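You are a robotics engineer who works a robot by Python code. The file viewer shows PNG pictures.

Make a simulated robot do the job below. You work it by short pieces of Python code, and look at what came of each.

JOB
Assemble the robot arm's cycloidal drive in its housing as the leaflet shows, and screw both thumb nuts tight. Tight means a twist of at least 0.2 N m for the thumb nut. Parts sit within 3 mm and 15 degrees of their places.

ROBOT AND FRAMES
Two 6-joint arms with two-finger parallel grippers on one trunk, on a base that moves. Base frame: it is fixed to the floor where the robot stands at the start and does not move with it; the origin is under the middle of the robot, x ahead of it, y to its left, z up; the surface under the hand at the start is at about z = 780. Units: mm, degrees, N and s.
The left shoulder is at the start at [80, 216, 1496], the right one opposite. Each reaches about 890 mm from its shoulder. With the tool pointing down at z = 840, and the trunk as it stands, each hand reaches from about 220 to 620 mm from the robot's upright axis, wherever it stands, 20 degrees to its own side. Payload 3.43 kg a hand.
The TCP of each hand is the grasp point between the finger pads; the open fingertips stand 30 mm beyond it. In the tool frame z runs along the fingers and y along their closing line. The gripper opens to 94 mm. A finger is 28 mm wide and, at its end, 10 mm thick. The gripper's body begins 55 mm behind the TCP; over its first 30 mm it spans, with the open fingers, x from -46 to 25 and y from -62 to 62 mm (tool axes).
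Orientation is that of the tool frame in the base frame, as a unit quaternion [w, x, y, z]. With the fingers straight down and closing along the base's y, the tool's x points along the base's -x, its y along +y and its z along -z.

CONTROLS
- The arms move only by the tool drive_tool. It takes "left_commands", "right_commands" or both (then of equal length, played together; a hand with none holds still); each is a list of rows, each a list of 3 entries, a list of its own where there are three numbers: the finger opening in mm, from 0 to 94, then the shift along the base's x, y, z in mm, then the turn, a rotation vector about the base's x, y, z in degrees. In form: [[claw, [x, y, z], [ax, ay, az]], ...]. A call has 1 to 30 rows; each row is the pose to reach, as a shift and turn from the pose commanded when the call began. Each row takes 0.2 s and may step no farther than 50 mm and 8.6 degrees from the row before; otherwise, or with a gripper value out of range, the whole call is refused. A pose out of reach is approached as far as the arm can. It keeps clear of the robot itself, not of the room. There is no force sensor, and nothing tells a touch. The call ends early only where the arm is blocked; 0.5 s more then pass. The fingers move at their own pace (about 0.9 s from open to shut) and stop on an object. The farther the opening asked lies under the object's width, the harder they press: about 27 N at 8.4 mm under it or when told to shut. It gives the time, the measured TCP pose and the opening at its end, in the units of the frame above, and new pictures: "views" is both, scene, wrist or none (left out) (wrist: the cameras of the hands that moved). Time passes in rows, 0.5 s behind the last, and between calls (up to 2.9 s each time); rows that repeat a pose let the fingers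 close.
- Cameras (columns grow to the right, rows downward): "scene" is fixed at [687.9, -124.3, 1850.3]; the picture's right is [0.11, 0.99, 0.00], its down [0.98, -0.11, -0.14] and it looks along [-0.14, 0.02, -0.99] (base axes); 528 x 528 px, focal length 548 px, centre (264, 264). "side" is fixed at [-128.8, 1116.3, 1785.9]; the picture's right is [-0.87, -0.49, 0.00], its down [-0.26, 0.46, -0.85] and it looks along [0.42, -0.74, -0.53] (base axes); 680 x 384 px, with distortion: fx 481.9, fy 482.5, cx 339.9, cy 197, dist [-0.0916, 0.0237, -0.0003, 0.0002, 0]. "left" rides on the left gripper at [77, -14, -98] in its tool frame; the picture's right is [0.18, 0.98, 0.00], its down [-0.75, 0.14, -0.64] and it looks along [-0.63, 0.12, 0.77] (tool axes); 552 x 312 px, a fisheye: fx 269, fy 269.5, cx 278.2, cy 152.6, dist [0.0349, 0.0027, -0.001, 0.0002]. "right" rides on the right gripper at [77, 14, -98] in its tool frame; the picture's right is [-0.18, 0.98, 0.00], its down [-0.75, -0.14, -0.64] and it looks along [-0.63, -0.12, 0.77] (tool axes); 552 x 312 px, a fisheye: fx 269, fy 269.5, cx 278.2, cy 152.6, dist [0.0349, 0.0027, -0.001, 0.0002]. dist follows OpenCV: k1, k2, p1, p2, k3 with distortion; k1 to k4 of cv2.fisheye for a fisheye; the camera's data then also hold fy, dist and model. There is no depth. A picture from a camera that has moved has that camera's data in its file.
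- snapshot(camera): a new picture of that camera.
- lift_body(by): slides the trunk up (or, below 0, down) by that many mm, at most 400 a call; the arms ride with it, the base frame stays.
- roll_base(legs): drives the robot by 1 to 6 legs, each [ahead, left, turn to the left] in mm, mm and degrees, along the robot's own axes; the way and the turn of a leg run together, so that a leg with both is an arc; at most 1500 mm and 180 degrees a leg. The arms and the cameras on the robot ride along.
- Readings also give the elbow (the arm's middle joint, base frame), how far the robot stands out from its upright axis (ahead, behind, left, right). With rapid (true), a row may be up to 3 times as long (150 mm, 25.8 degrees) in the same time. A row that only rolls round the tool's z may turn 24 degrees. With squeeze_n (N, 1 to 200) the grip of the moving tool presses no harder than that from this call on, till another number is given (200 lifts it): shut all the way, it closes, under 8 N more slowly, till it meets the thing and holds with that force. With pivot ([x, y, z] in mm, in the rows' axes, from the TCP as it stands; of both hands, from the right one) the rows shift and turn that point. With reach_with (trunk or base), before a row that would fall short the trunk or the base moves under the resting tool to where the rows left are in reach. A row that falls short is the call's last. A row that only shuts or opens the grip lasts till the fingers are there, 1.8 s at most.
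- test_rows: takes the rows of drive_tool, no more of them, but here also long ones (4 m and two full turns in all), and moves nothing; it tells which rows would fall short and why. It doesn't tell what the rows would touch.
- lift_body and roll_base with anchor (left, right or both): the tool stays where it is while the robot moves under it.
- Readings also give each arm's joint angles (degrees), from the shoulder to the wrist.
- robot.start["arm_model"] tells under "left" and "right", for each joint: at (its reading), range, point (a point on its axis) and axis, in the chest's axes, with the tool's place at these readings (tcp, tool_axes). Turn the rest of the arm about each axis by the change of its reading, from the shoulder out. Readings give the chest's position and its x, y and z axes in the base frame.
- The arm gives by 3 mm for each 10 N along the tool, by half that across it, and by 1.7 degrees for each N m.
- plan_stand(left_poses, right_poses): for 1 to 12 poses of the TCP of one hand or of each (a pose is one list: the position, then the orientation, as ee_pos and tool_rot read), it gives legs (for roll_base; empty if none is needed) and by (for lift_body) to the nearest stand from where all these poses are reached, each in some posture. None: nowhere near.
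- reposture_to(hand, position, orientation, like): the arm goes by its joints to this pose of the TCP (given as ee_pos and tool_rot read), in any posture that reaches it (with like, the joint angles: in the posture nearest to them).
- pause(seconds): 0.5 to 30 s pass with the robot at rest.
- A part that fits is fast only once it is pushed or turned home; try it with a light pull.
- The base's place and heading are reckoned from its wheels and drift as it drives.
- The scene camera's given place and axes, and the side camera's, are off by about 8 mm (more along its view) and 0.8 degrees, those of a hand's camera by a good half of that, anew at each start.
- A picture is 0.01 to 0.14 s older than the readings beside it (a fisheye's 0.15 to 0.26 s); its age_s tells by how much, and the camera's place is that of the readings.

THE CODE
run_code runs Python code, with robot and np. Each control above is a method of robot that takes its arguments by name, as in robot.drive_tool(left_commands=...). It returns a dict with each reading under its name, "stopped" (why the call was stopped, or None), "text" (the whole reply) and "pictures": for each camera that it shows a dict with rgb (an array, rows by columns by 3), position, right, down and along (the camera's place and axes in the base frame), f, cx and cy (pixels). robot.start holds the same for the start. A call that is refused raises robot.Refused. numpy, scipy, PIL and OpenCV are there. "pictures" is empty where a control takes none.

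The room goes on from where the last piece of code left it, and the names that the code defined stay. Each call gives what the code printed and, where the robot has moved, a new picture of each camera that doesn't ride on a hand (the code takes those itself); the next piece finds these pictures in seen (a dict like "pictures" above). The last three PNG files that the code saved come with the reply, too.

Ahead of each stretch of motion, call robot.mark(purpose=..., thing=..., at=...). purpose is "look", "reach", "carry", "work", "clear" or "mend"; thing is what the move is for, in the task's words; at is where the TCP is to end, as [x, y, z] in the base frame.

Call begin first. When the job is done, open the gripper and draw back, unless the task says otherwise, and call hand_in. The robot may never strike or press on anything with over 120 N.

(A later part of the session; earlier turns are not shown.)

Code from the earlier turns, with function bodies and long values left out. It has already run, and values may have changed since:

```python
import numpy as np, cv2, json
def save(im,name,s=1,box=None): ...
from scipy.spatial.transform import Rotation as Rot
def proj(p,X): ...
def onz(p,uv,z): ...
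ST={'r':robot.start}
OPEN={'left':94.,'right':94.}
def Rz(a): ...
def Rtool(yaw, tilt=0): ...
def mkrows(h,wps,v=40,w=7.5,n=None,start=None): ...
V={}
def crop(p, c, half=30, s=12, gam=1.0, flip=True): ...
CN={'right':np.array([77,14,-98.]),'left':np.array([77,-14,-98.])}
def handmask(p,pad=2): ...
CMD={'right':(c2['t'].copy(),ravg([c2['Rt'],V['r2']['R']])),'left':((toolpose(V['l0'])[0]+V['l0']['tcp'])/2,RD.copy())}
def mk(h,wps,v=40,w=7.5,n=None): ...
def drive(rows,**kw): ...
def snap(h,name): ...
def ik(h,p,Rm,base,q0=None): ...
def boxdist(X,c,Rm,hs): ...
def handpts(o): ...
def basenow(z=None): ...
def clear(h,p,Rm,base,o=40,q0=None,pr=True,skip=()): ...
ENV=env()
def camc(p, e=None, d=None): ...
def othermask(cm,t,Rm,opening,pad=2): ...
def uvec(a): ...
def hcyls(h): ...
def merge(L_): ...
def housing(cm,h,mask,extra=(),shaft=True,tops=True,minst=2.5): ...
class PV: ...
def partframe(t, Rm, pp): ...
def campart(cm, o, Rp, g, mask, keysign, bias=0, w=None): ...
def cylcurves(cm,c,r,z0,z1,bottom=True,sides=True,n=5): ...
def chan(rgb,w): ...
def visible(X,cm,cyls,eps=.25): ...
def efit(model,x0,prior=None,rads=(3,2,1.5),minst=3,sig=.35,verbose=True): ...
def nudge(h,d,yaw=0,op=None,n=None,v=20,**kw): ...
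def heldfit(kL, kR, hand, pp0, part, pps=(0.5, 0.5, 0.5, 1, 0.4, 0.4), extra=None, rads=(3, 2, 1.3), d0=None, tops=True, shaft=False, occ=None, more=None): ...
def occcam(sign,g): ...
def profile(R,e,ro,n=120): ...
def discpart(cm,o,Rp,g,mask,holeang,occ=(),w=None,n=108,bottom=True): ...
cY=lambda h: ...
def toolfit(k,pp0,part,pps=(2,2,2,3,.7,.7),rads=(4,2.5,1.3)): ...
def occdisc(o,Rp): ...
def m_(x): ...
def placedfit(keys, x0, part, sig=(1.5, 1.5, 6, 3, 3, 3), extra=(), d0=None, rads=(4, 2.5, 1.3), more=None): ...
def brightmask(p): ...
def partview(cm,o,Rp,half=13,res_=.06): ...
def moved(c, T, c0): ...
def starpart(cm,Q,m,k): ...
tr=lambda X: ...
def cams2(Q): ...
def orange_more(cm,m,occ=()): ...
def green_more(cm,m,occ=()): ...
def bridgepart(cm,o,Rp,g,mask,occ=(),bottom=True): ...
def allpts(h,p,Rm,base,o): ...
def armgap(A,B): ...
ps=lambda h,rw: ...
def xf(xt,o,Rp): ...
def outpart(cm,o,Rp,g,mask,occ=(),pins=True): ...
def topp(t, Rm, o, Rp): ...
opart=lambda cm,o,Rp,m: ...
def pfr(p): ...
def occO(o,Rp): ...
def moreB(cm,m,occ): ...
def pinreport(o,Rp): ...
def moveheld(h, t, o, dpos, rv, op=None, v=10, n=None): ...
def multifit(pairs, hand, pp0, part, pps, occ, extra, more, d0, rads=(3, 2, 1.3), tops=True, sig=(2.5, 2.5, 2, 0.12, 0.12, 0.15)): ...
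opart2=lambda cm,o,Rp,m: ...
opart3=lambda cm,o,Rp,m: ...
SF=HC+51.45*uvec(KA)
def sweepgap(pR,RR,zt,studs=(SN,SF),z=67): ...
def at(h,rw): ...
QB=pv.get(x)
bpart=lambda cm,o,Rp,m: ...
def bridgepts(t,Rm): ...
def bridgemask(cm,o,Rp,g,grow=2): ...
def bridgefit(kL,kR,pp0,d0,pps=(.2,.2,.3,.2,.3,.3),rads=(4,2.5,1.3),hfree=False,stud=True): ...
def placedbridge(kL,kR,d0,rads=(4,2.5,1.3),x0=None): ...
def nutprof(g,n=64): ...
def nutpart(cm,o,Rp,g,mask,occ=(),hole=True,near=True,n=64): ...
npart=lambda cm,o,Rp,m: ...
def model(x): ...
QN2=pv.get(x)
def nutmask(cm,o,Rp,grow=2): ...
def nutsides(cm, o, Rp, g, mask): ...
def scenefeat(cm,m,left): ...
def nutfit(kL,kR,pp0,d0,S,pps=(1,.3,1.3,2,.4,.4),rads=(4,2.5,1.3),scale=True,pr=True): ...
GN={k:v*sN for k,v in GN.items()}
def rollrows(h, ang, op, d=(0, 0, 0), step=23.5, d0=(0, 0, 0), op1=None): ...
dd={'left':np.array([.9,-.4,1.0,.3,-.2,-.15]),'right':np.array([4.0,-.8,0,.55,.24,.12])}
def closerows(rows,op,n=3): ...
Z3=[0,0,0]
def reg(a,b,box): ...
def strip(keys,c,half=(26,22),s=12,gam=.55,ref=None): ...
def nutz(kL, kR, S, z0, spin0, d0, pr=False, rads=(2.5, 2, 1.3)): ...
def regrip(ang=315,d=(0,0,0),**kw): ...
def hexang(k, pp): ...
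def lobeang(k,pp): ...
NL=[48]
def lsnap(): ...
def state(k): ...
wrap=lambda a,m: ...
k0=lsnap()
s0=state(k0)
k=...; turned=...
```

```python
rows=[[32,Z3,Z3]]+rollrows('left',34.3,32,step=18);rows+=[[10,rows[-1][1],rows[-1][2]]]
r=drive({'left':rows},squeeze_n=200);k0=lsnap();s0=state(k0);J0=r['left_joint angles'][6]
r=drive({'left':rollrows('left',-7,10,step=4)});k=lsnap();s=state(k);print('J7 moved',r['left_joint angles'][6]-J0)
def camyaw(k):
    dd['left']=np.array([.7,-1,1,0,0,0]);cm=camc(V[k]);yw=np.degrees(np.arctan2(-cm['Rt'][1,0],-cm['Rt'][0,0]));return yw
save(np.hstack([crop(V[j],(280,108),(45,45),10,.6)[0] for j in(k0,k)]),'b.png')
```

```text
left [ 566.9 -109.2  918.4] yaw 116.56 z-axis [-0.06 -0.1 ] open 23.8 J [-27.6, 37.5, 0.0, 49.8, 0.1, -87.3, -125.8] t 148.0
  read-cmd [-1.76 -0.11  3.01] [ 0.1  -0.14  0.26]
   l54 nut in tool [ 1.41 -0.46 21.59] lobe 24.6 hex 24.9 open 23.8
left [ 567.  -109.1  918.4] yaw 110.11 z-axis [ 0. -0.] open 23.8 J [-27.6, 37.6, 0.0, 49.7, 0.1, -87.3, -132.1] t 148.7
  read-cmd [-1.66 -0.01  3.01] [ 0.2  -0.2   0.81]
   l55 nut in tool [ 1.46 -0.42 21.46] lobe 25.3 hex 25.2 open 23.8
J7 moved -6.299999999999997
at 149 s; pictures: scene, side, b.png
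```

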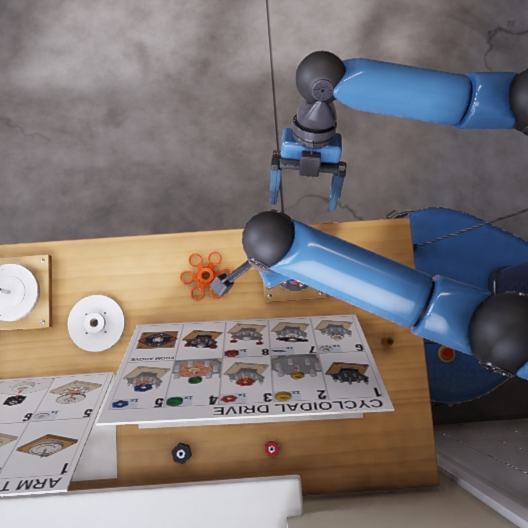

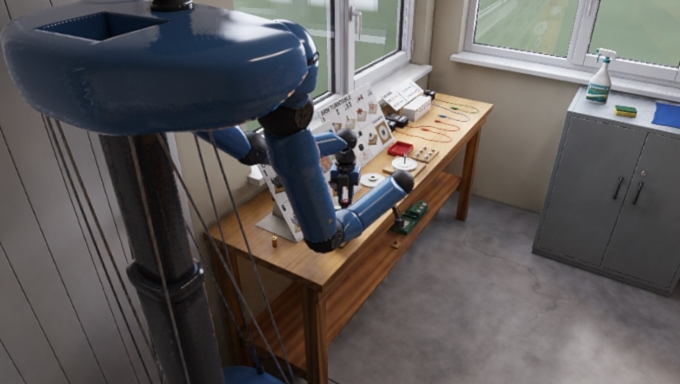

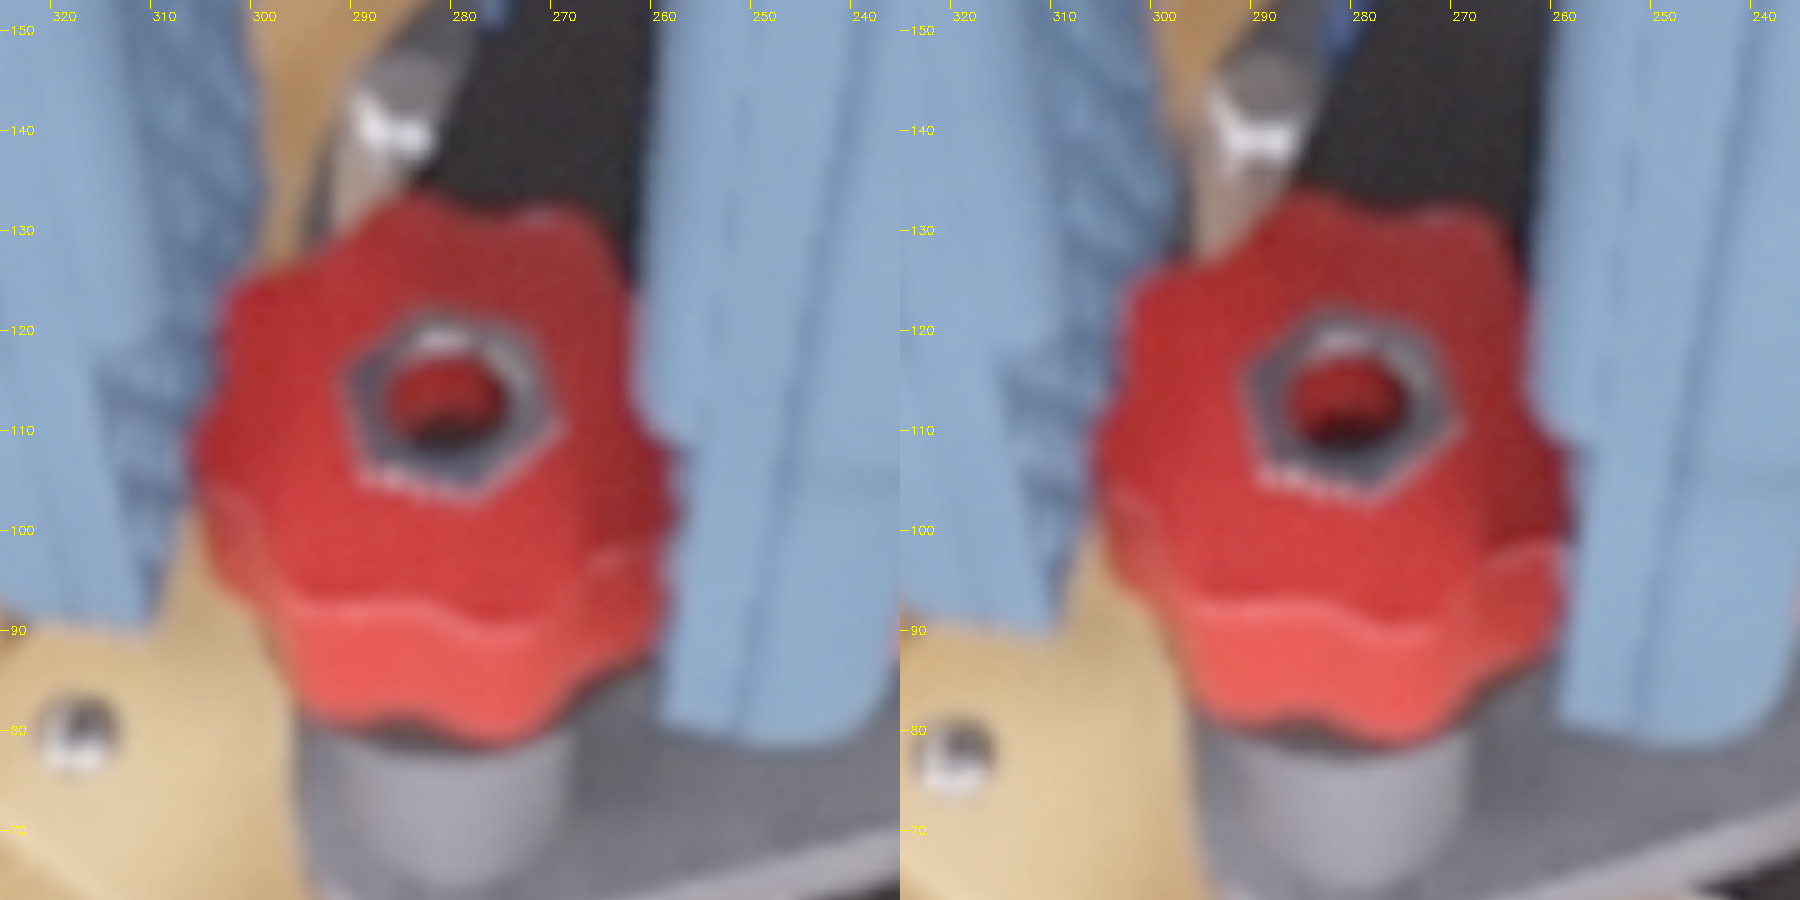

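```python
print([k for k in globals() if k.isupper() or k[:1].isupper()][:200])
sc=seen['scene'];cm=camc(V['l55']);t,Rm=cm['t'],cm['Rt']
try:
    print(SC.keys())
except Exception as ex: print(ex)
uv=proj(sc,np.array([t+Rm@CN['left']]))[0];print(uv,CN)
im,f=crop(sc,uv+[22,-15],(55,50),10,.8,flip=False);save(im,'a.png')
im,f=crop(sc,(285,460),(70,45),10,.8,flip=False);save(im,'b.png')
N2=np.array([895,-126.,794])
for yw in(-181,-185,-189):
  for dx in(0,-3):
    clear('left',N2+[dx,0,21],Rtool(yw),basenow(1386),36,q0=np.array([7,30,0,55,0,-85,-98.]))
```

```text
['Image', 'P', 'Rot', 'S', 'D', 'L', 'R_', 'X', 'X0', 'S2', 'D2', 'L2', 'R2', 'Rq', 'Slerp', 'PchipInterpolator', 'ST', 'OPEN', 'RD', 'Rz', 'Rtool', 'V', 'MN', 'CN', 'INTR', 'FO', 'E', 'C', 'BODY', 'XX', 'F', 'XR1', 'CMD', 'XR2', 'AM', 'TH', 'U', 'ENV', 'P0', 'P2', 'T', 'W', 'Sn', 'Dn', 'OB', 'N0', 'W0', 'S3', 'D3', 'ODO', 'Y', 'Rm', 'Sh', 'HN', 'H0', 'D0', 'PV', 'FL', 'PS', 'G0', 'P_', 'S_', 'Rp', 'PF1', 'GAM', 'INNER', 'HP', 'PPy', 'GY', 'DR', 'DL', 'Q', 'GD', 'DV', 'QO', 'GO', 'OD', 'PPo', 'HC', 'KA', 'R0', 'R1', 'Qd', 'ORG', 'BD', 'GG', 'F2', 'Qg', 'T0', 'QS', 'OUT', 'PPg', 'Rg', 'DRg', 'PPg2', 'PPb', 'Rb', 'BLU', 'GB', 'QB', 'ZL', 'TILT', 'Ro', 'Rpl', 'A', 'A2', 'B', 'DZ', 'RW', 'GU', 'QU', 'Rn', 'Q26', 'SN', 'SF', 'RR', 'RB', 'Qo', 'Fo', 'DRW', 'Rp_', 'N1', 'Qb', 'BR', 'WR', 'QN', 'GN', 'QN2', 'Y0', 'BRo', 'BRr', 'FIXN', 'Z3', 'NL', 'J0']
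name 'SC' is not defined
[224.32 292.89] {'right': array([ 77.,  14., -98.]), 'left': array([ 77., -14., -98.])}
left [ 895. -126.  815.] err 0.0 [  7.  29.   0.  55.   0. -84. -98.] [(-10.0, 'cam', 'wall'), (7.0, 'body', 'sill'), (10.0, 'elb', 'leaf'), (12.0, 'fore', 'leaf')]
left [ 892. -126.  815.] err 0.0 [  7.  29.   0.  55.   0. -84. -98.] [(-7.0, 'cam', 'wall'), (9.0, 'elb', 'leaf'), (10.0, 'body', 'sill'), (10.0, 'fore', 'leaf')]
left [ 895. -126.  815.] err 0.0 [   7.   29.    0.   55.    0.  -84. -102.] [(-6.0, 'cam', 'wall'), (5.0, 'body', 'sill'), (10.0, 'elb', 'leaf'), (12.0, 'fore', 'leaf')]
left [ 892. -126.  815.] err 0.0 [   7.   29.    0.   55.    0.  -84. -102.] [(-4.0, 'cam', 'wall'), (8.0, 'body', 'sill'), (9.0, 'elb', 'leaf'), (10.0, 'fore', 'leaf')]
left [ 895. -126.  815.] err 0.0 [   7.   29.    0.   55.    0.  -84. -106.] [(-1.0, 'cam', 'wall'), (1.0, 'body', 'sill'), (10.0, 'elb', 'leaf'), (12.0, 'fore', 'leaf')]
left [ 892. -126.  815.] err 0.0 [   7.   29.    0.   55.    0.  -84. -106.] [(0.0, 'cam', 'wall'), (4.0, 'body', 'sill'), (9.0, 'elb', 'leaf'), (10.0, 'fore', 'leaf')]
at 149 s; pictures: a.png, b.png
```

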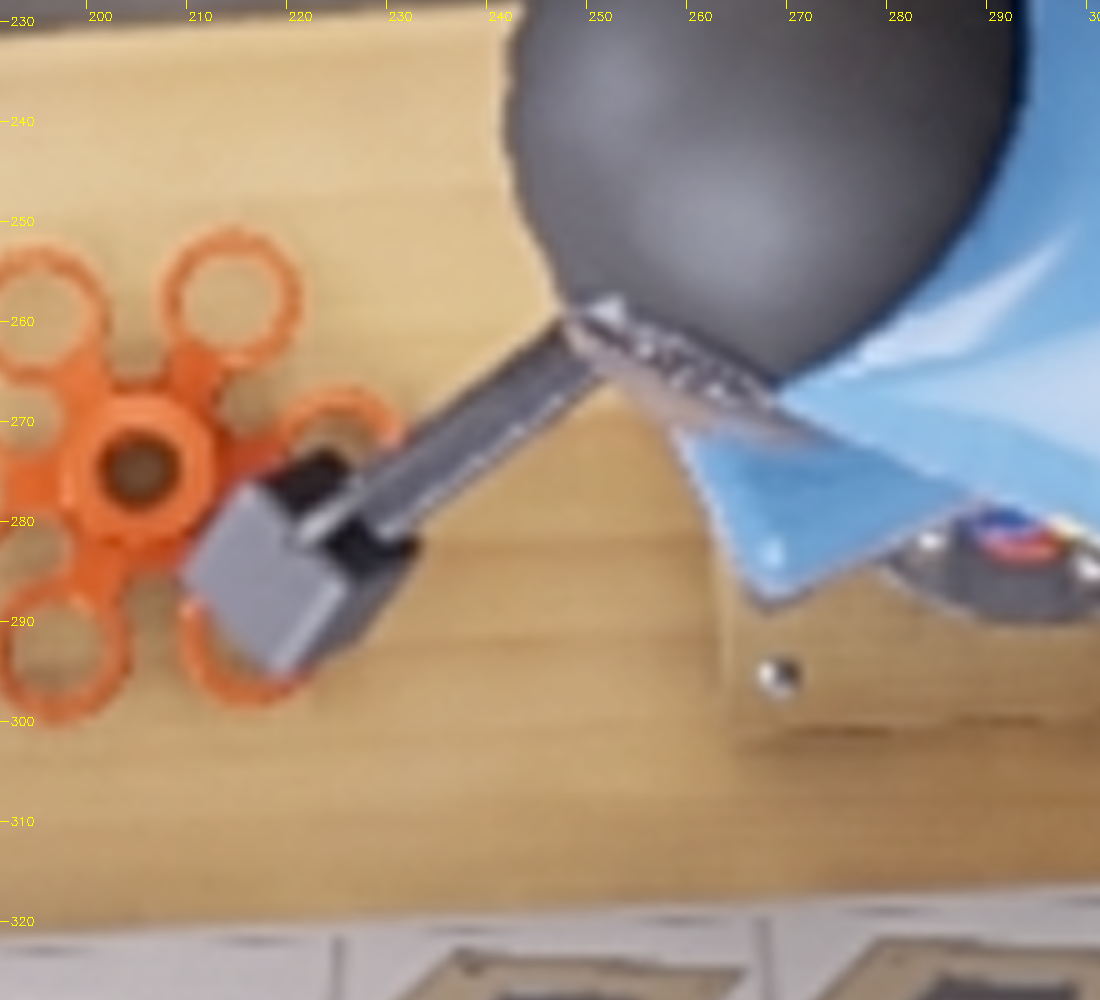

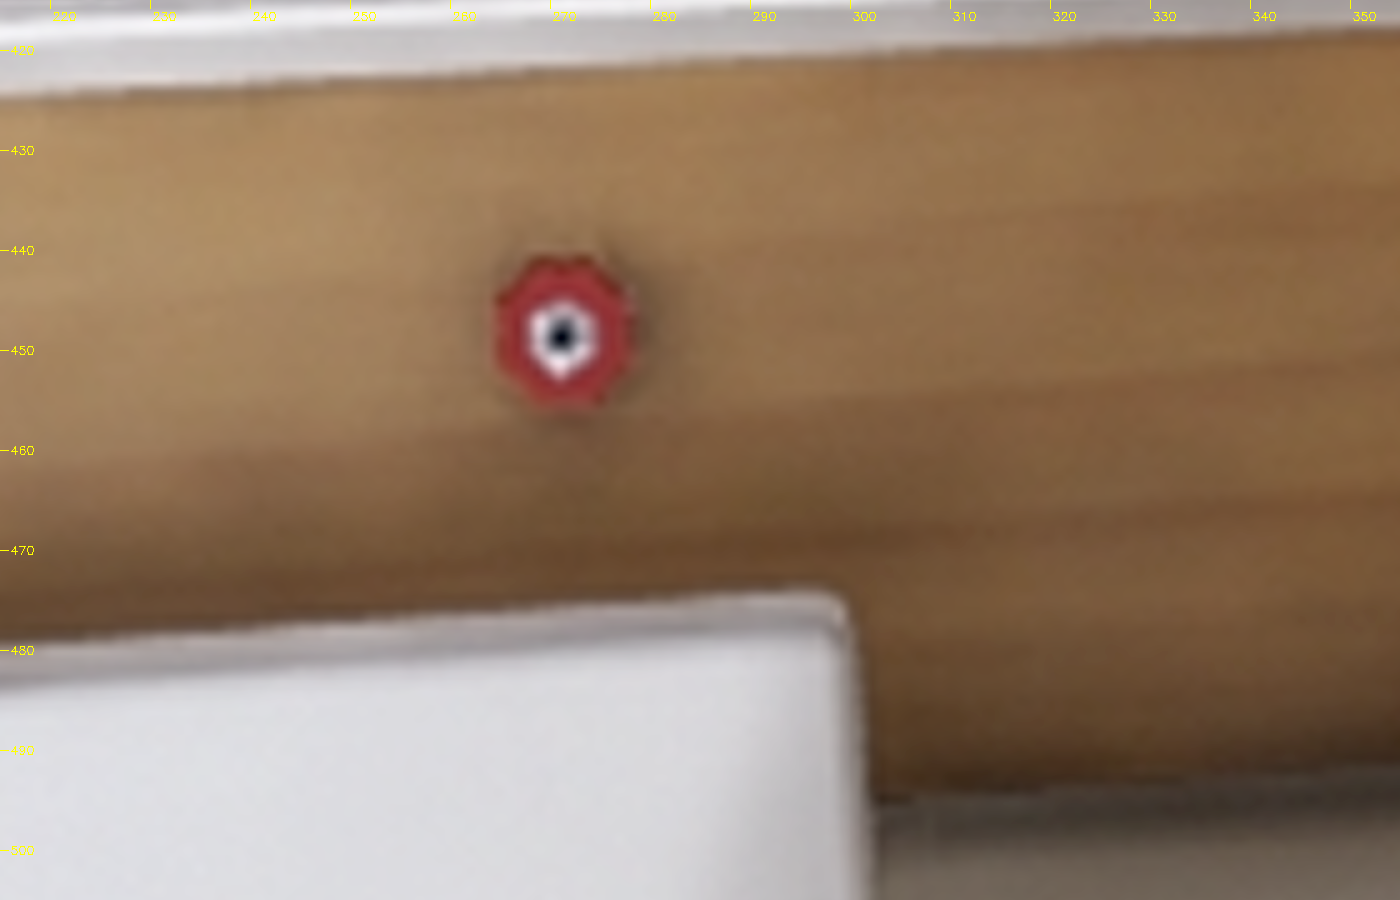

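```python
def boxedges(b,n=400):
    c,Rm,h=b;P=[]
    for ax in range(3):
        o1,o2=[i for i in range(3) if i!=ax]
        for s1 in(-1,1):
            for s2 in(-1,1):
                q=np.zeros((n,3));q[:,ax]=np.linspace(-h[ax],h[ax],n);q[:,o1]=s1*h[o1];q[:,o2]=s2*h[o2];P.append(q)
    return np.concatenate(P)@Rm.T+c
for k in V:
    if k[0]=='l' and int(k[1:])<16: print(k,np.round(V[k]['tcp']),np.round(V[k]['R'][:,0],2))
cm=camc(V['l28']);im,f=crop(cm,(60,110),(62,100),6,.7)
for nm,col in(('sill',(255,0,255)),('wall',(0,255,0))):
    P=boxedges(ENV[nm]);P=P[(P[:,0]<1050)&(np.abs(P[:,1]+100)<200)&((P-cm['position'])@cm['along']>20)]
    for a in f(proj(cm,P)): cv2.circle(im,(int(a[0]),int(a[1])),1,col,-1)
save(im,'a.png')
im,f=crop(seen['scene'],(290,485),(60,42),10,.8,flip=False);save(im,'b.png')
```

```text
l0 [ 629.  110. 1125.] [-1. -0.  0.]
l1 [ 715. -108. 1124.] [0. 1. 0.]
l2 [ 726. -156. 1124.] [0. 1. 0.]
l3 [ 885. -180. 1001.] [ 1.   -0.02  0.03]
l4 [ 890. -184.  936.] [ 1.   -0.02  0.  ]
l5 [ 892. -184.  823.] [ 1.   -0.02  0.  ]
l6 [ 891. -183.  924.] [ 1.   -0.02  0.  ]
l7 [568. -58. 950.] [ 0.65 -0.76 -0.  ]
l8 [566. -59. 910.] [ 0.65 -0.76 -0.  ]
l9 [566. -60. 896.] [ 0.65 -0.76 -0.  ]
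l10 [567. -59. 881.] [ 0.65 -0.76  0.  ]
l11 [566. -59. 924.] [ 0.65 -0.76 -0.  ]
l12 [568.  78. 839.] [ 0.89 -0.46 -0.  ]
l13 [568.  75. 815.] [ 0.89 -0.46 -0.  ]
l14 [568. -62. 912.] [ 0.5  -0.86 -0.  ]
l15 [567. -62. 899.] [ 0.5  -0.87 -0.  ]
at 149 s; pictures: a.png, b.png
```

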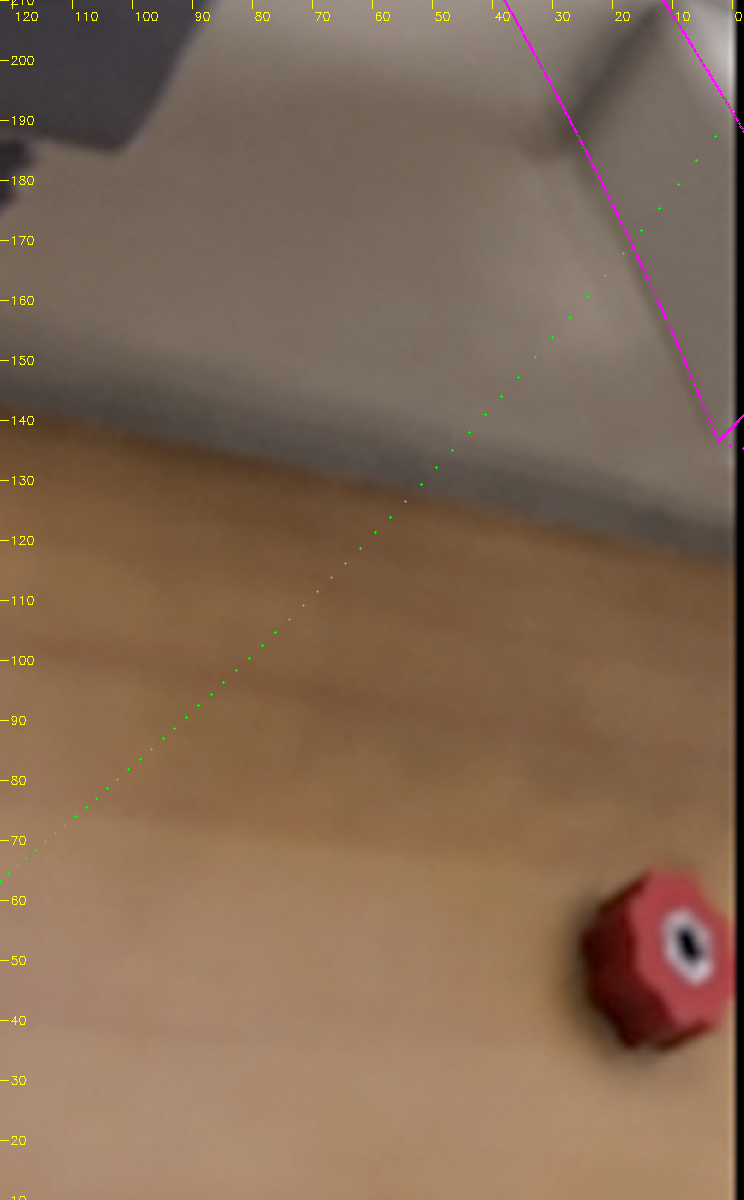

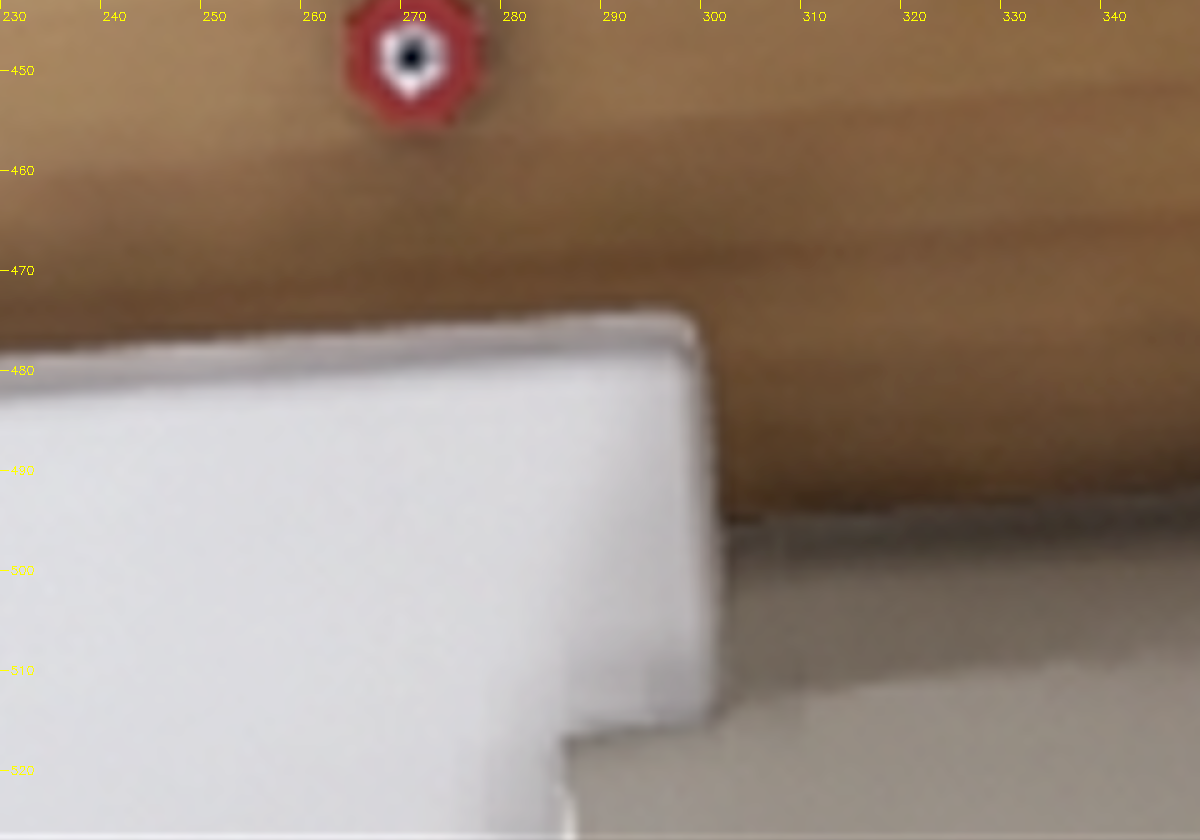

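```python
sc=seen['scene']
n_=onz(sc,np.array([271.1,448.6]),794.);w_=onz(sc,np.array([286.,516.7]),883.);s_=onz(sc,np.array([[271,475.6],[250,476.8]]),861.);s2=onz(sc,np.array([271,479.5]),883.)
print('nut',n_,'corner',w_-n_,'sill low edge',s_-n_,'top edge',s2-n_)
b_=onz(sc,np.array([399.8,437.3]),790.);n1_=onz(sc,np.array([400.7,313.7]),794.);print('bridge was',b_,'->',QB['c'],'nut1 was',n1_,'->',QN2['c'])
N2=n_+(QB['c']-b_)*[1,1,0];print('nut2 by the bridge offset',N2)
cm=camc(V['l28']);print('by l28',onz(cm,np.array([7.4,52.6]),794.))
for k in('l1','l2','l3','l4'):
    cm=camc(V[k]) if 'cmd' in V[k] else V[k];print(k,proj(cm,N2[None]))
def campts():
    al=np.array([-.63,.12,.77]);dn=np.array([-.75,.14,-.64]);rt=np.array([.18,.98,0])
    return np.array([CN['left']+a*al+b*dn+c*rt for a in(-27,-13,2) for b in(-12,0,12) for c in(-12,0,12)])
print(campts().min(0),campts().max(0))
save(np.vstack([V['l3']['rgb'][::-1,::-1],V['l4']['rgb'][::-1,::-1]]),'a.png',2)
```

```text
nut [ 885.2  -133.63  794.  ] corner [95.36 12.83 89.  ] sill low edge [[ 32.17  -4.79  67.  ]
 [ 30.01 -41.08  67.  ]] top edge [33.33 -5.21 89.  ]
bridge was [893.15 107.87 790.  ] -> [890.78 112.18 790.48] nut1 was [665.3  142.82 794.  ] -> [664.86 136.95 793.67]
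nut2 by the bridge offset [ 882.83 -129.32  794.  ]
by l28 [ 894.95 -128.78  794.  ]
l1 [[374.92  45.19]]
l2 [[378.22  16.52]]
l3 [[233.2   31.46]]
l4 [[219.15  47.5 ]]
[  64.58  -30.68 -126.47] [105.17  -0.32 -88.78]
at 149 s; pictures: a.png
```

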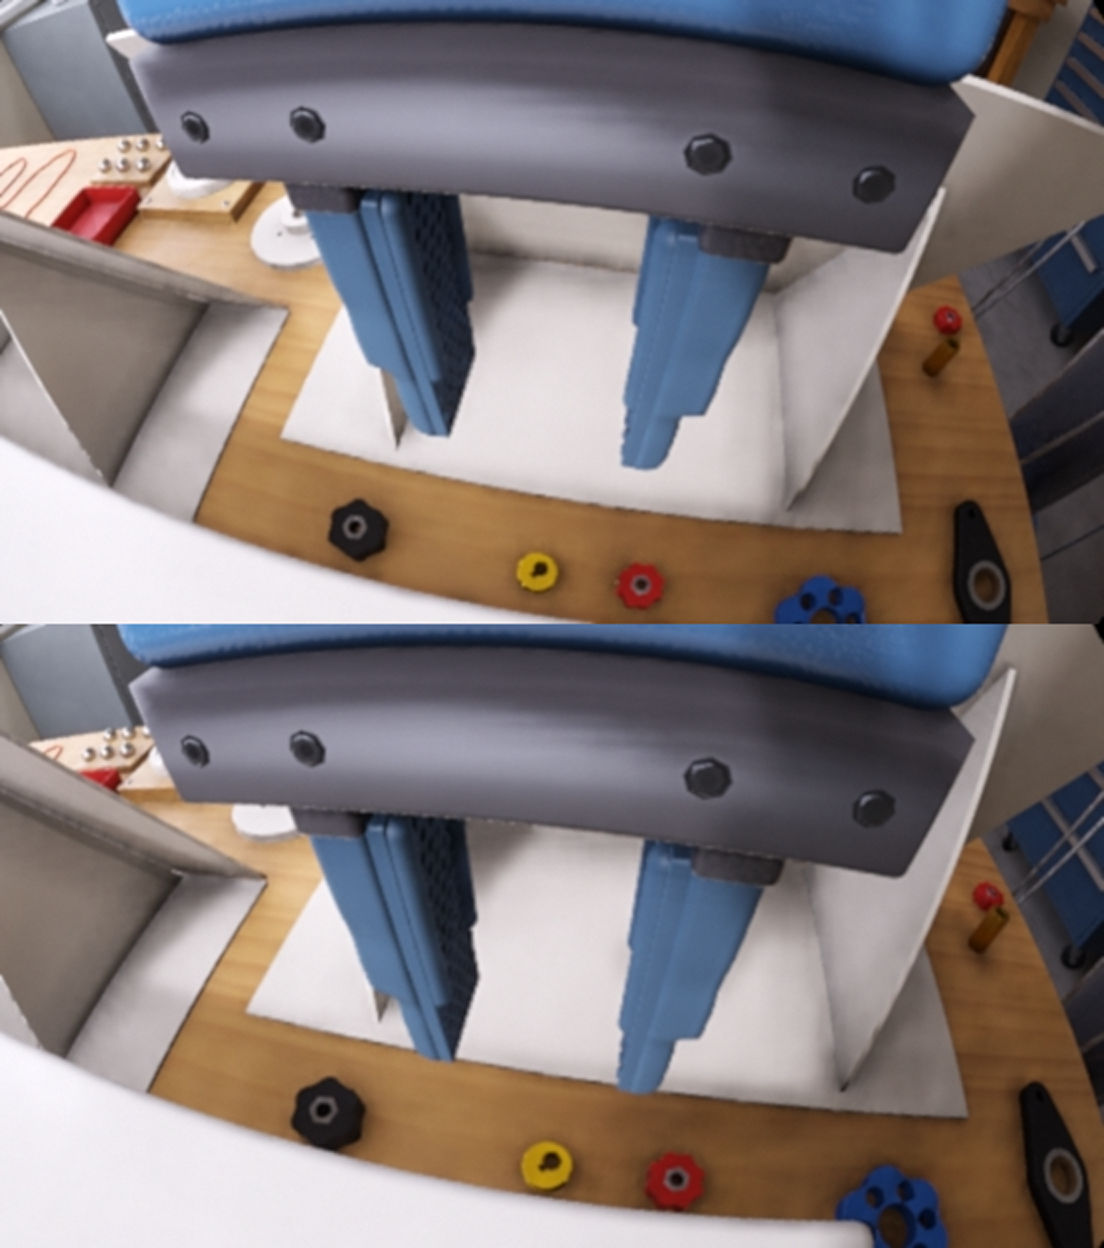

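```python
for k,uv in(('l4',(551-676/2,311-(1179-624)/2)),('l28',(7.4,52.6))):
    cm=camc(V[k]);c0=np.ravel(onz(cm,np.array(uv),794.));best=None
    for a in(0,15,30):
        pv=PV();pv.add('c',c0,[2,2,.3]);pv.add('a',a,15)
        x,sd_,F=efit(lambda x:nutpart(cm,x[:3],Rz(x[3]),GN,None),pv.x,pv.prior,rads=(2.5,2,1.3),verbose=False)
        rr=np.concatenate([np.where(ok,np.minimum(np.abs(np.sum((proj(c['cam'],c['X'])-q)*n,1)),1),np.nan) for c,(q,n,ok) in zip(*F)]);s_=np.nansum(1-rr)
        if best is None or s_>best[0]: best=(s_,x)
    print(k,best[1],best[1][3]%45)
N2=np.array([894.5,-127.,794.])
def roomnut(p,Rm,N):
    # clearances from the offsets seen in the scene picture
    Rr=Rz(-.9);cp_=(campts()@Rm.T+p-N)@Rr;co=np.array([94.7,17.,0])@Rr
    dcam=np.hypot(np.maximum(co[0]-cp_[:,0],0),np.maximum(co[1]-cp_[:,1],0)).min()
    bd=(np.array([[25,y,-55] for y in(-58,58)])@Rm.T+p-N)@Rr
    return round(dcam,1),round(32.3-bd[:,0].max(),1)
for yw in(-181,-183,-185):
    for dx,dy in((0,-10),(-1.5,-12),(-1.5,-15)): print(yw,dx,dy,roomnut(N2+[dx,dy,21],Rtool(yw),N2))
for zt in(1380,1400,1420,1440,1460):
    clear('left',N2+[-1.5,-13,21],Rtool(-184),basenow(zt),60,q0=np.array([7,30,0,55,0,-85,-98.]),skip=('wall',))
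for zt in(1440,1460,1491):
    for p in([700,-125,1112],[800,-135,1112],[880,-140,1105],[893,-140,935]):clear('left',p,Rtool(-184),basenow(zt),60,q0=np.array([7,30,0,55,0,-85,-98.]))
```

```text
l4 [ 895.07 -123.24  794.1    21.97] 21.971661928041748
l28 [ 894.53 -128.96  794.     16.79] 16.79286026448732
-181 0 -10 (np.float64(0.0), np.float64(7.0))
-181 -1.5 -12 (np.float64(0.0), np.float64(8.5))
-181 -1.5 -15 (np.float64(3.0), np.float64(8.5))
-183 0 -10 (np.float64(1.5), np.float64(5.0))
-183 -1.5 -12 (np.float64(3.5), np.float64(6.5))
-183 -1.5 -15 (np.float64(6.5), np.float64(6.5))
-185 0 -10 (np.float64(5.1), np.float64(3.1))
-185 -1.5 -12 (np.float64(7.1), np.float64(4.5))
-185 -1.5 -15 (np.float64(10.1), np.float64(4.5))
left [ 893. -140.  815.] err 0.0 [   7.   32.    0.   51.    0.  -84. -101.] [(3.0, 'elb', 'leaf'), (7.0, 'body', 'sill'), (9.0, 'fore', 'leaf'), (15.0, 'cam', 'sill')]
left [ 893. -140.  815.] err 0.0 [   7.   33.    0.   45.    0.  -79. -101.] [(4.0, 'elb', 'leaf'), (7.0, 'body', 'sill'), (10.0, 'fore', 'leaf'), (15.0, 'cam', 'sill')]
left [ 893. -140.  815.] err 0.0 [   7.   36.    0.   37.    0.  -73. -101.] [(7.0, 'body', 'sill'), (12.0, 'elb', 'leaf'), (15.0, 'cam', 'sill'), (17.0, 'fore', 'leaf')]
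left [ 893. -140.  815.] err 0.0 [   7.   40.    0.   24.    0.  -65. -101.] [(7.0, 'body', 'sill'), (15.0, 'cam', 'sill'), (18.0, 'fing', 'sill'), (25.0, 'fore', 'leaf')]
left [ 893. -140.  815.] err 7.0 [   7.   44.    0.   12.    0.  -56. -101.] [(7.0, 'body', 'sill'), (15.0, 'cam', 'sill'), (18.0, 'fing', 'sill'), (28.0, 'fore', 'leaf')]
left [ 700. -125. 1112.] err 33.6 [ -14.   34.    0.   87.    0. -115.  -80.] [(93.0, 'elb', 'leaf'), (96.0, 'fing', 'leaf'), (105.0, 'fing', 'rib2'), (105.0, 'fore', 'leaf')]
left [ 800. -135. 1112.] err 36.1 [  -3.   33.    0.   89.    0. -115.  -91.] [(31.0, 'fing', 'leaf'), (76.0, 'elb', 'leaf'), (84.0, 'cam', 'wall'), (86.0, 'fore', 'leaf')]
left [ 880. -140. 1105.] err 29.4 [   5.   34.    0.   86.   -0. -115.  -99.] [(13.0, 'cam', 'wall'), (57.0, 'fing', 'leaf'), (65.0, 'fore', 'wall'), (67.0, 'wrist', 'wall')]
left [ 893. -140.  935.] err 0.0 [   7.   30.    0.   65.   -0.  -95. -101.] [(6.0, 'cam', 'wall'), (28.0, 'fing', 'sill'), (33.0, 'body', 'leaf'), (38.0, 'elb', 'leaf')]
left [ 700. -125. 1112.] err 22.5 [ -14.   34.    0.   86.    0. -115.  -80.] [(96.0, 'fing', 'leaf'), (105.0, 'fing', 'rib2'), (107.0, 'elb', 'leaf'), (109.0, 'upper', 'wall')]
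left [ 800. -135. 1112.] err 25.0 [  -3.   33.    0.   87.    0. -115.  -91.] [(31.0, 'fing', 'leaf'), (84.0, 'cam', 'wall'), (91.0, 'elb', 'leaf'), (100.0, 'fore', 'leaf')]
left [ 880. -140. 1105.] err 18.2 [   5.   34.    0.   85.   -0. -115.  -99.] [(13.0, 'cam', 'wall'), (57.0, 'fing', 'leaf'), (65.0, 'fore', 'wall'), (68.0, 'wrist', 'wall')]
left [ 893. -140.  935.] err 0.0 [   7.   31.    0.   61.    0.  -92. -101.] [(6.0, 'cam', 'wall'), (28.0, 'fing', 'sill'), (33.0, 'body', 'leaf'), (42.0, 'wrist', 'leaf')]
left [ 700. -125. 1112.] err 4.8 [ -14.   33.    0.   83.    0. -115.  -80.] [(96.0, 'fing', 'leaf'), (105.0, 'fing', 'rib2'), (109.0, 'upper', 'wall'), (129.0, 'elb', 'leaf')]
left [ 800. -135. 1112.] err 7.3 [  -3.   32.    0.   84.    0. -115.  -91.] [(31.0, 'fing', 'leaf'), (84.0, 'cam', 'wall'), (105.0, 'fing', 'rib2'), (109.0, 'upper', 'wall')]
left [ 880. -140. 1105.] err 0.2 [   5.   33.    0.   82.   -0. -115.  -99.] [(13.0, 'cam', 'wall'), (57.0, 'fing', 'leaf'), (65.0, 'fore', 'wall'), (68.0, 'wrist', 'wall')]
left [ 893. -140.  935.] err 0.0 [   7.   32.    0.   54.    0.  -85. -101.] [(6.0, 'cam', 'wall'), (28.0, 'fing', 'sill'), (33.0, 'body', 'leaf'), (42.0, 'wrist', 'leaf')]
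at 149 s; pictures: none, as the robot has not moved
```

```python
def clear(h,p,Rm,base,o=40,q0=None,pr=True,skip=()):
    q,err,pts=ik(h,p,Rm,base,q0);p=np.array(p,float)
    G={k:(v@Rm.T+p,0) for k,v in handpts(o).items()}
    G['cam']=(campts()*([1,1,1] if h=='left' else [1,-1,1])@Rm.T+p,0)
    G['wrist']=(np.r_[np.linspace(p-Rm[:,2]*140,pts[5],6)],42);G['fore']=(np.linspace(pts[4],pts[5],20),43);G['elb']=(np.linspace(pts[3],pts[4],6),51);G['upper']=(np.linspace(pts[1],pts[3],12),56)
    res_=sorted((round(float(boxdist(X,*b).min()-r),0),k,e) for k,(X,r) in G.items() for e,b in ENV.items() if e not in skip)
    if pr: print(h,np.round(p),'err %.1f'%err,np.round(q),res_[:3])
    return q,err,res_
def Rlean(yaw,a): return Rot.from_euler('x',-a,degrees=True).as_matrix()@Rtool(yaw)
st=(CMD['left'][0]+[0,0,26],CMD['left'][1])
WP=[([640,-122,1035],Rlean(-220,8),48),([760,-142,1103],Rlean(-193,16),56),([852,-152,1092],Rlean(-185,14),58),([880,-153,1015],Rlean(-184,4),60),([890,-149,935],Rtool(-184),60)]
OPEN['left']=34;rows=mkrows('left',WP,34,7.5,start=st);OPEN['left']=10
q=np.array(ST['r']['left_joint angles'])
for rw in rows: q,_,_=clear('left',st[0]+rw[1],Rot.from_rotvec(np.radians(rw[2])).as_matrix()@st[1],basenow(),rw[0],q0=q)
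tr=[[34,[0,0,26],Z3]]+[[r_[0],[r_[1][0],r_[1][1],r_[1][2]+26],r_[2]] for r_ in rows];last=tr[-1]
tr+=[[60,[float(a) for a in np.array([893,-140,z])-CMD['left'][0]],last[2]] for z in(890,850,812)]
print(robot.test_rows(left_commands=tr)['text'])
```

```text
left [ 574. -110.  954.] err 0.0 [ -27.   35.    0.   60.   -0.  -94. -130.] [(28.0, 'fing', 'housing'), (107.0, 'fing', 'leaf'), (109.0, 'upper', 'wall')]
left [ 588. -113.  977.] err 0.0 [ -26.   33.    0.   68.   -1.  -98. -124.] [(50.0, 'fing', 'housing'), (106.0, 'fing', 'leaf'), (109.0, 'upper', 'wall')]
left [ 605. -116.  999.] err 0.0 [ -24.   32.    0.   74.   -1. -101. -119.] [(72.0, 'fing', 'housing'), (102.0, 'fing', 'leaf'), (105.0, 'elb', 'leaf')]
left [ 624. -119. 1020.] err 0.0 [ -23.   31.    0.   79.   -2. -104. -113.] [(94.0, 'fing', 'housing'), (96.0, 'fing', 'leaf'), (100.0, 'elb', 'leaf')]
left [ 645. -123. 1040.] err 0.0 [ -21.   30.    0.   84.   -3. -106. -109.] [(88.0, 'fing', 'leaf'), (93.0, 'fing', 'rib2'), (95.0, 'elb', 'leaf')]
left [ 671. -128. 1061.] err 0.0 [ -18.   30.    0.   89.   -3. -109. -105.] [(79.0, 'fing', 'leaf'), (86.0, 'fing', 'rib2'), (89.0, 'elb', 'leaf')]
left [ 700. -133. 1082.] err 0.0 [ -15.   29.    0.   93.   -3. -111. -102.] [(66.0, 'fing', 'leaf'), (84.0, 'elb', 'leaf'), (88.0, 'fing', 'rib2')]
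left [ 732. -138. 1098.] err 0.0 [ -12.   29.    0.   96.   -3. -112.  -99.] [(48.0, 'fing', 'leaf'), (80.0, 'elb', 'leaf'), (88.0, 'fore', 'leaf')]
left [ 763. -142. 1103.] err 0.0 [  -8.   29.    0.   98.   -2. -111.  -96.] [(26.0, 'fing', 'leaf'), (75.0, 'elb', 'leaf'), (83.0, 'fore', 'leaf')]
left [ 800. -147. 1101.] err 0.0 [  -4.   29.    0.   97.   -1. -111.  -97.] [(10.0, 'fing', 'leaf'), (72.0, 'elb', 'leaf'), (80.0, 'cam', 'wall')]
left [ 836. -151. 1096.] err 0.0 [   1.   29.    0.   96.    0. -111.  -97.] [(15.0, 'fing', 'leaf'), (45.0, 'cam', 'wall'), (72.0, 'elb', 'leaf')]
left [ 857. -152. 1088.] err 0.0 [   3.   30.    0.   93.    1. -111.  -98.] [(25.0, 'cam', 'wall'), (32.0, 'fing', 'leaf'), (74.0, 'elb', 'leaf')]
left [ 871. -153. 1057.] err 0.0 [   4.   31.    0.   87.    1. -109.  -99.] [(14.0, 'cam', 'wall'), (41.0, 'fing', 'leaf'), (59.0, 'body', 'leaf')]
left [ 879. -153. 1018.] err 0.0 [   5.   31.    0.   79.    0. -106.  -99.] [(15.0, 'cam', 'wall'), (31.0, 'body', 'leaf'), (50.0, 'fing', 'leaf')]
left [ 885. -152.  986.] err 0.0 [   6.   31.    0.   73.    0. -101. -100.] [(18.0, 'cam', 'wall'), (25.0, 'body', 'leaf'), (51.0, 'elb', 'leaf')]
left [ 889. -150.  952.] err 0.0 [   6.   32.    0.   66.    0.  -97. -100.] [(19.0, 'cam', 'wall'), (29.0, 'body', 'leaf'), (43.0, 'elb', 'leaf')]
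left [ 890. -149.  935.] err 0.0 [   6.   32.    0.   62.   -0.  -94. -100.] [(19.0, 'cam', 'wall'), (30.0, 'fing', 'sill'), (31.0, 'body', 'leaf')]
every row is in reach
at 149 s; pictures: scene, side
```

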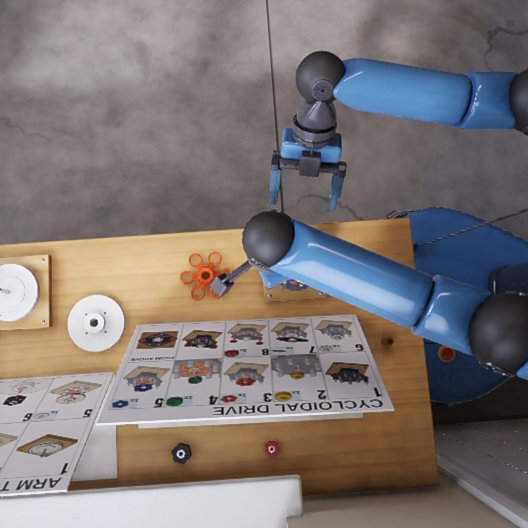

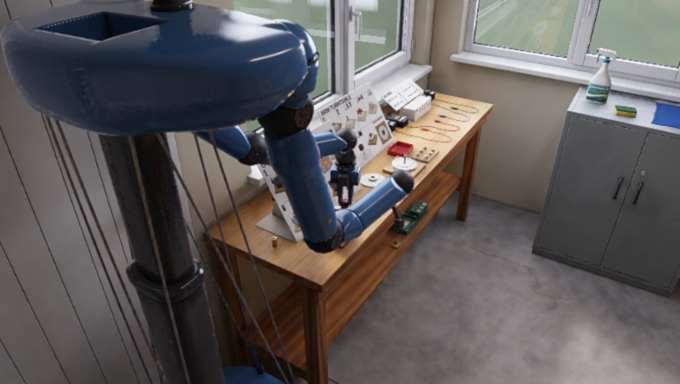

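```python
robot.mark(purpose='clear',thing='red thumb nut',at=[float(a) for a in CMD['left'][0]+[0,0,26]])
drive({'left':[[33,Z3,Z3],[34,[0,0,8],Z3],[34,[0,0,26],Z3]]})
snap('right','r46');k=lsnap();kN1=k
WP=[([640,-122,1040],Rlean(-220,9),34),([760,-142,1116],Rlean(-193,19),34),([848,-154,1108],Rlean(-185,17),36),([878,-155,1020],Rlean(-184,4),50),([890,-149,935],Rtool(-184),60)]
rows=mk('left',WP,34,7.5)
q=np.array(ST['r']['left_joint angles']);worst=[]
for rw in rows:
    q,e_,rs=clear('left',*at('left',rw),basenow(),rw[0],q0=q,pr=False);worst.append((rs[0],round(q[5])))
print(worst);t=robot.test_rows(left_commands=rows)['text'];print(t)
save(np.hstack([crop(V['r46'],(262,145),(45,40),10,.6)[0],crop(V[kN1],(280,95),(40,40),10,.6)[0]]),'b.png')
assert 'every row' in t and min(w[0][0] for w in worst)>=12
robot.mark(purpose='reach',thing='red thumb nut',at=[893.,-140.,815.])
drive({'left':rows});k=lsnap();print(k)
save(V[k]['rgb'][::-1,::-1].copy(),'a.png',3)
```

```text
left [ 567.8 -109.7  943.6] yaw 109.54 z-axis [ 0. -0.] open 37.1 J [-27.7, 36.9, 0.0, 55.7, 0.0, -92.5, -132.7] t 150.4
  read-cmd [-0.86 -0.61  2.21] [ 0.2  -0.2   0.24]
[((28.0, 'fing', 'housing'), -94), ((51.0, 'fing', 'housing'), -98), ((72.0, 'fing', 'housing'), -101), ((94.0, 'fing', 'housing'), -104), ((96.0, 'fing', 'leaf'), -106), ((89.0, 'fing', 'leaf'), -108), ((78.0, 'fing', 'leaf'), -110), ((64.0, 'fing', 'leaf'), -111), ((45.0, 'fing', 'leaf'), -111), ((27.0, 'fing', 'leaf'), -111), ((23.0, 'fing', 'leaf'), -111), ((31.0, 'fing', 'leaf'), -110), ((21.0, 'cam', 'wall'), -111), ((15.0, 'cam', 'wall'), -108), ((18.0, 'cam', 'wall'), -105), ((20.0, 'cam', 'wall'), -101), ((20.0, 'cam', 'wall'), -97), ((19.0, 'cam', 'wall'), -94)]
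every row is in reach
left [ 889.1 -147.9  936.6] yaw 175.99 z-axis [-0.11  0.  ] open 60.1 J [6.3, 32.1, 0.0, 62.7, 0.1, -94.7, -100.2] t 154.8
  read-cmd [-0.9  1.1  1.6] [ 0.    0.11 -0.01]
l57
at 155 s; pictures: scene, side, b.png, a.png
```

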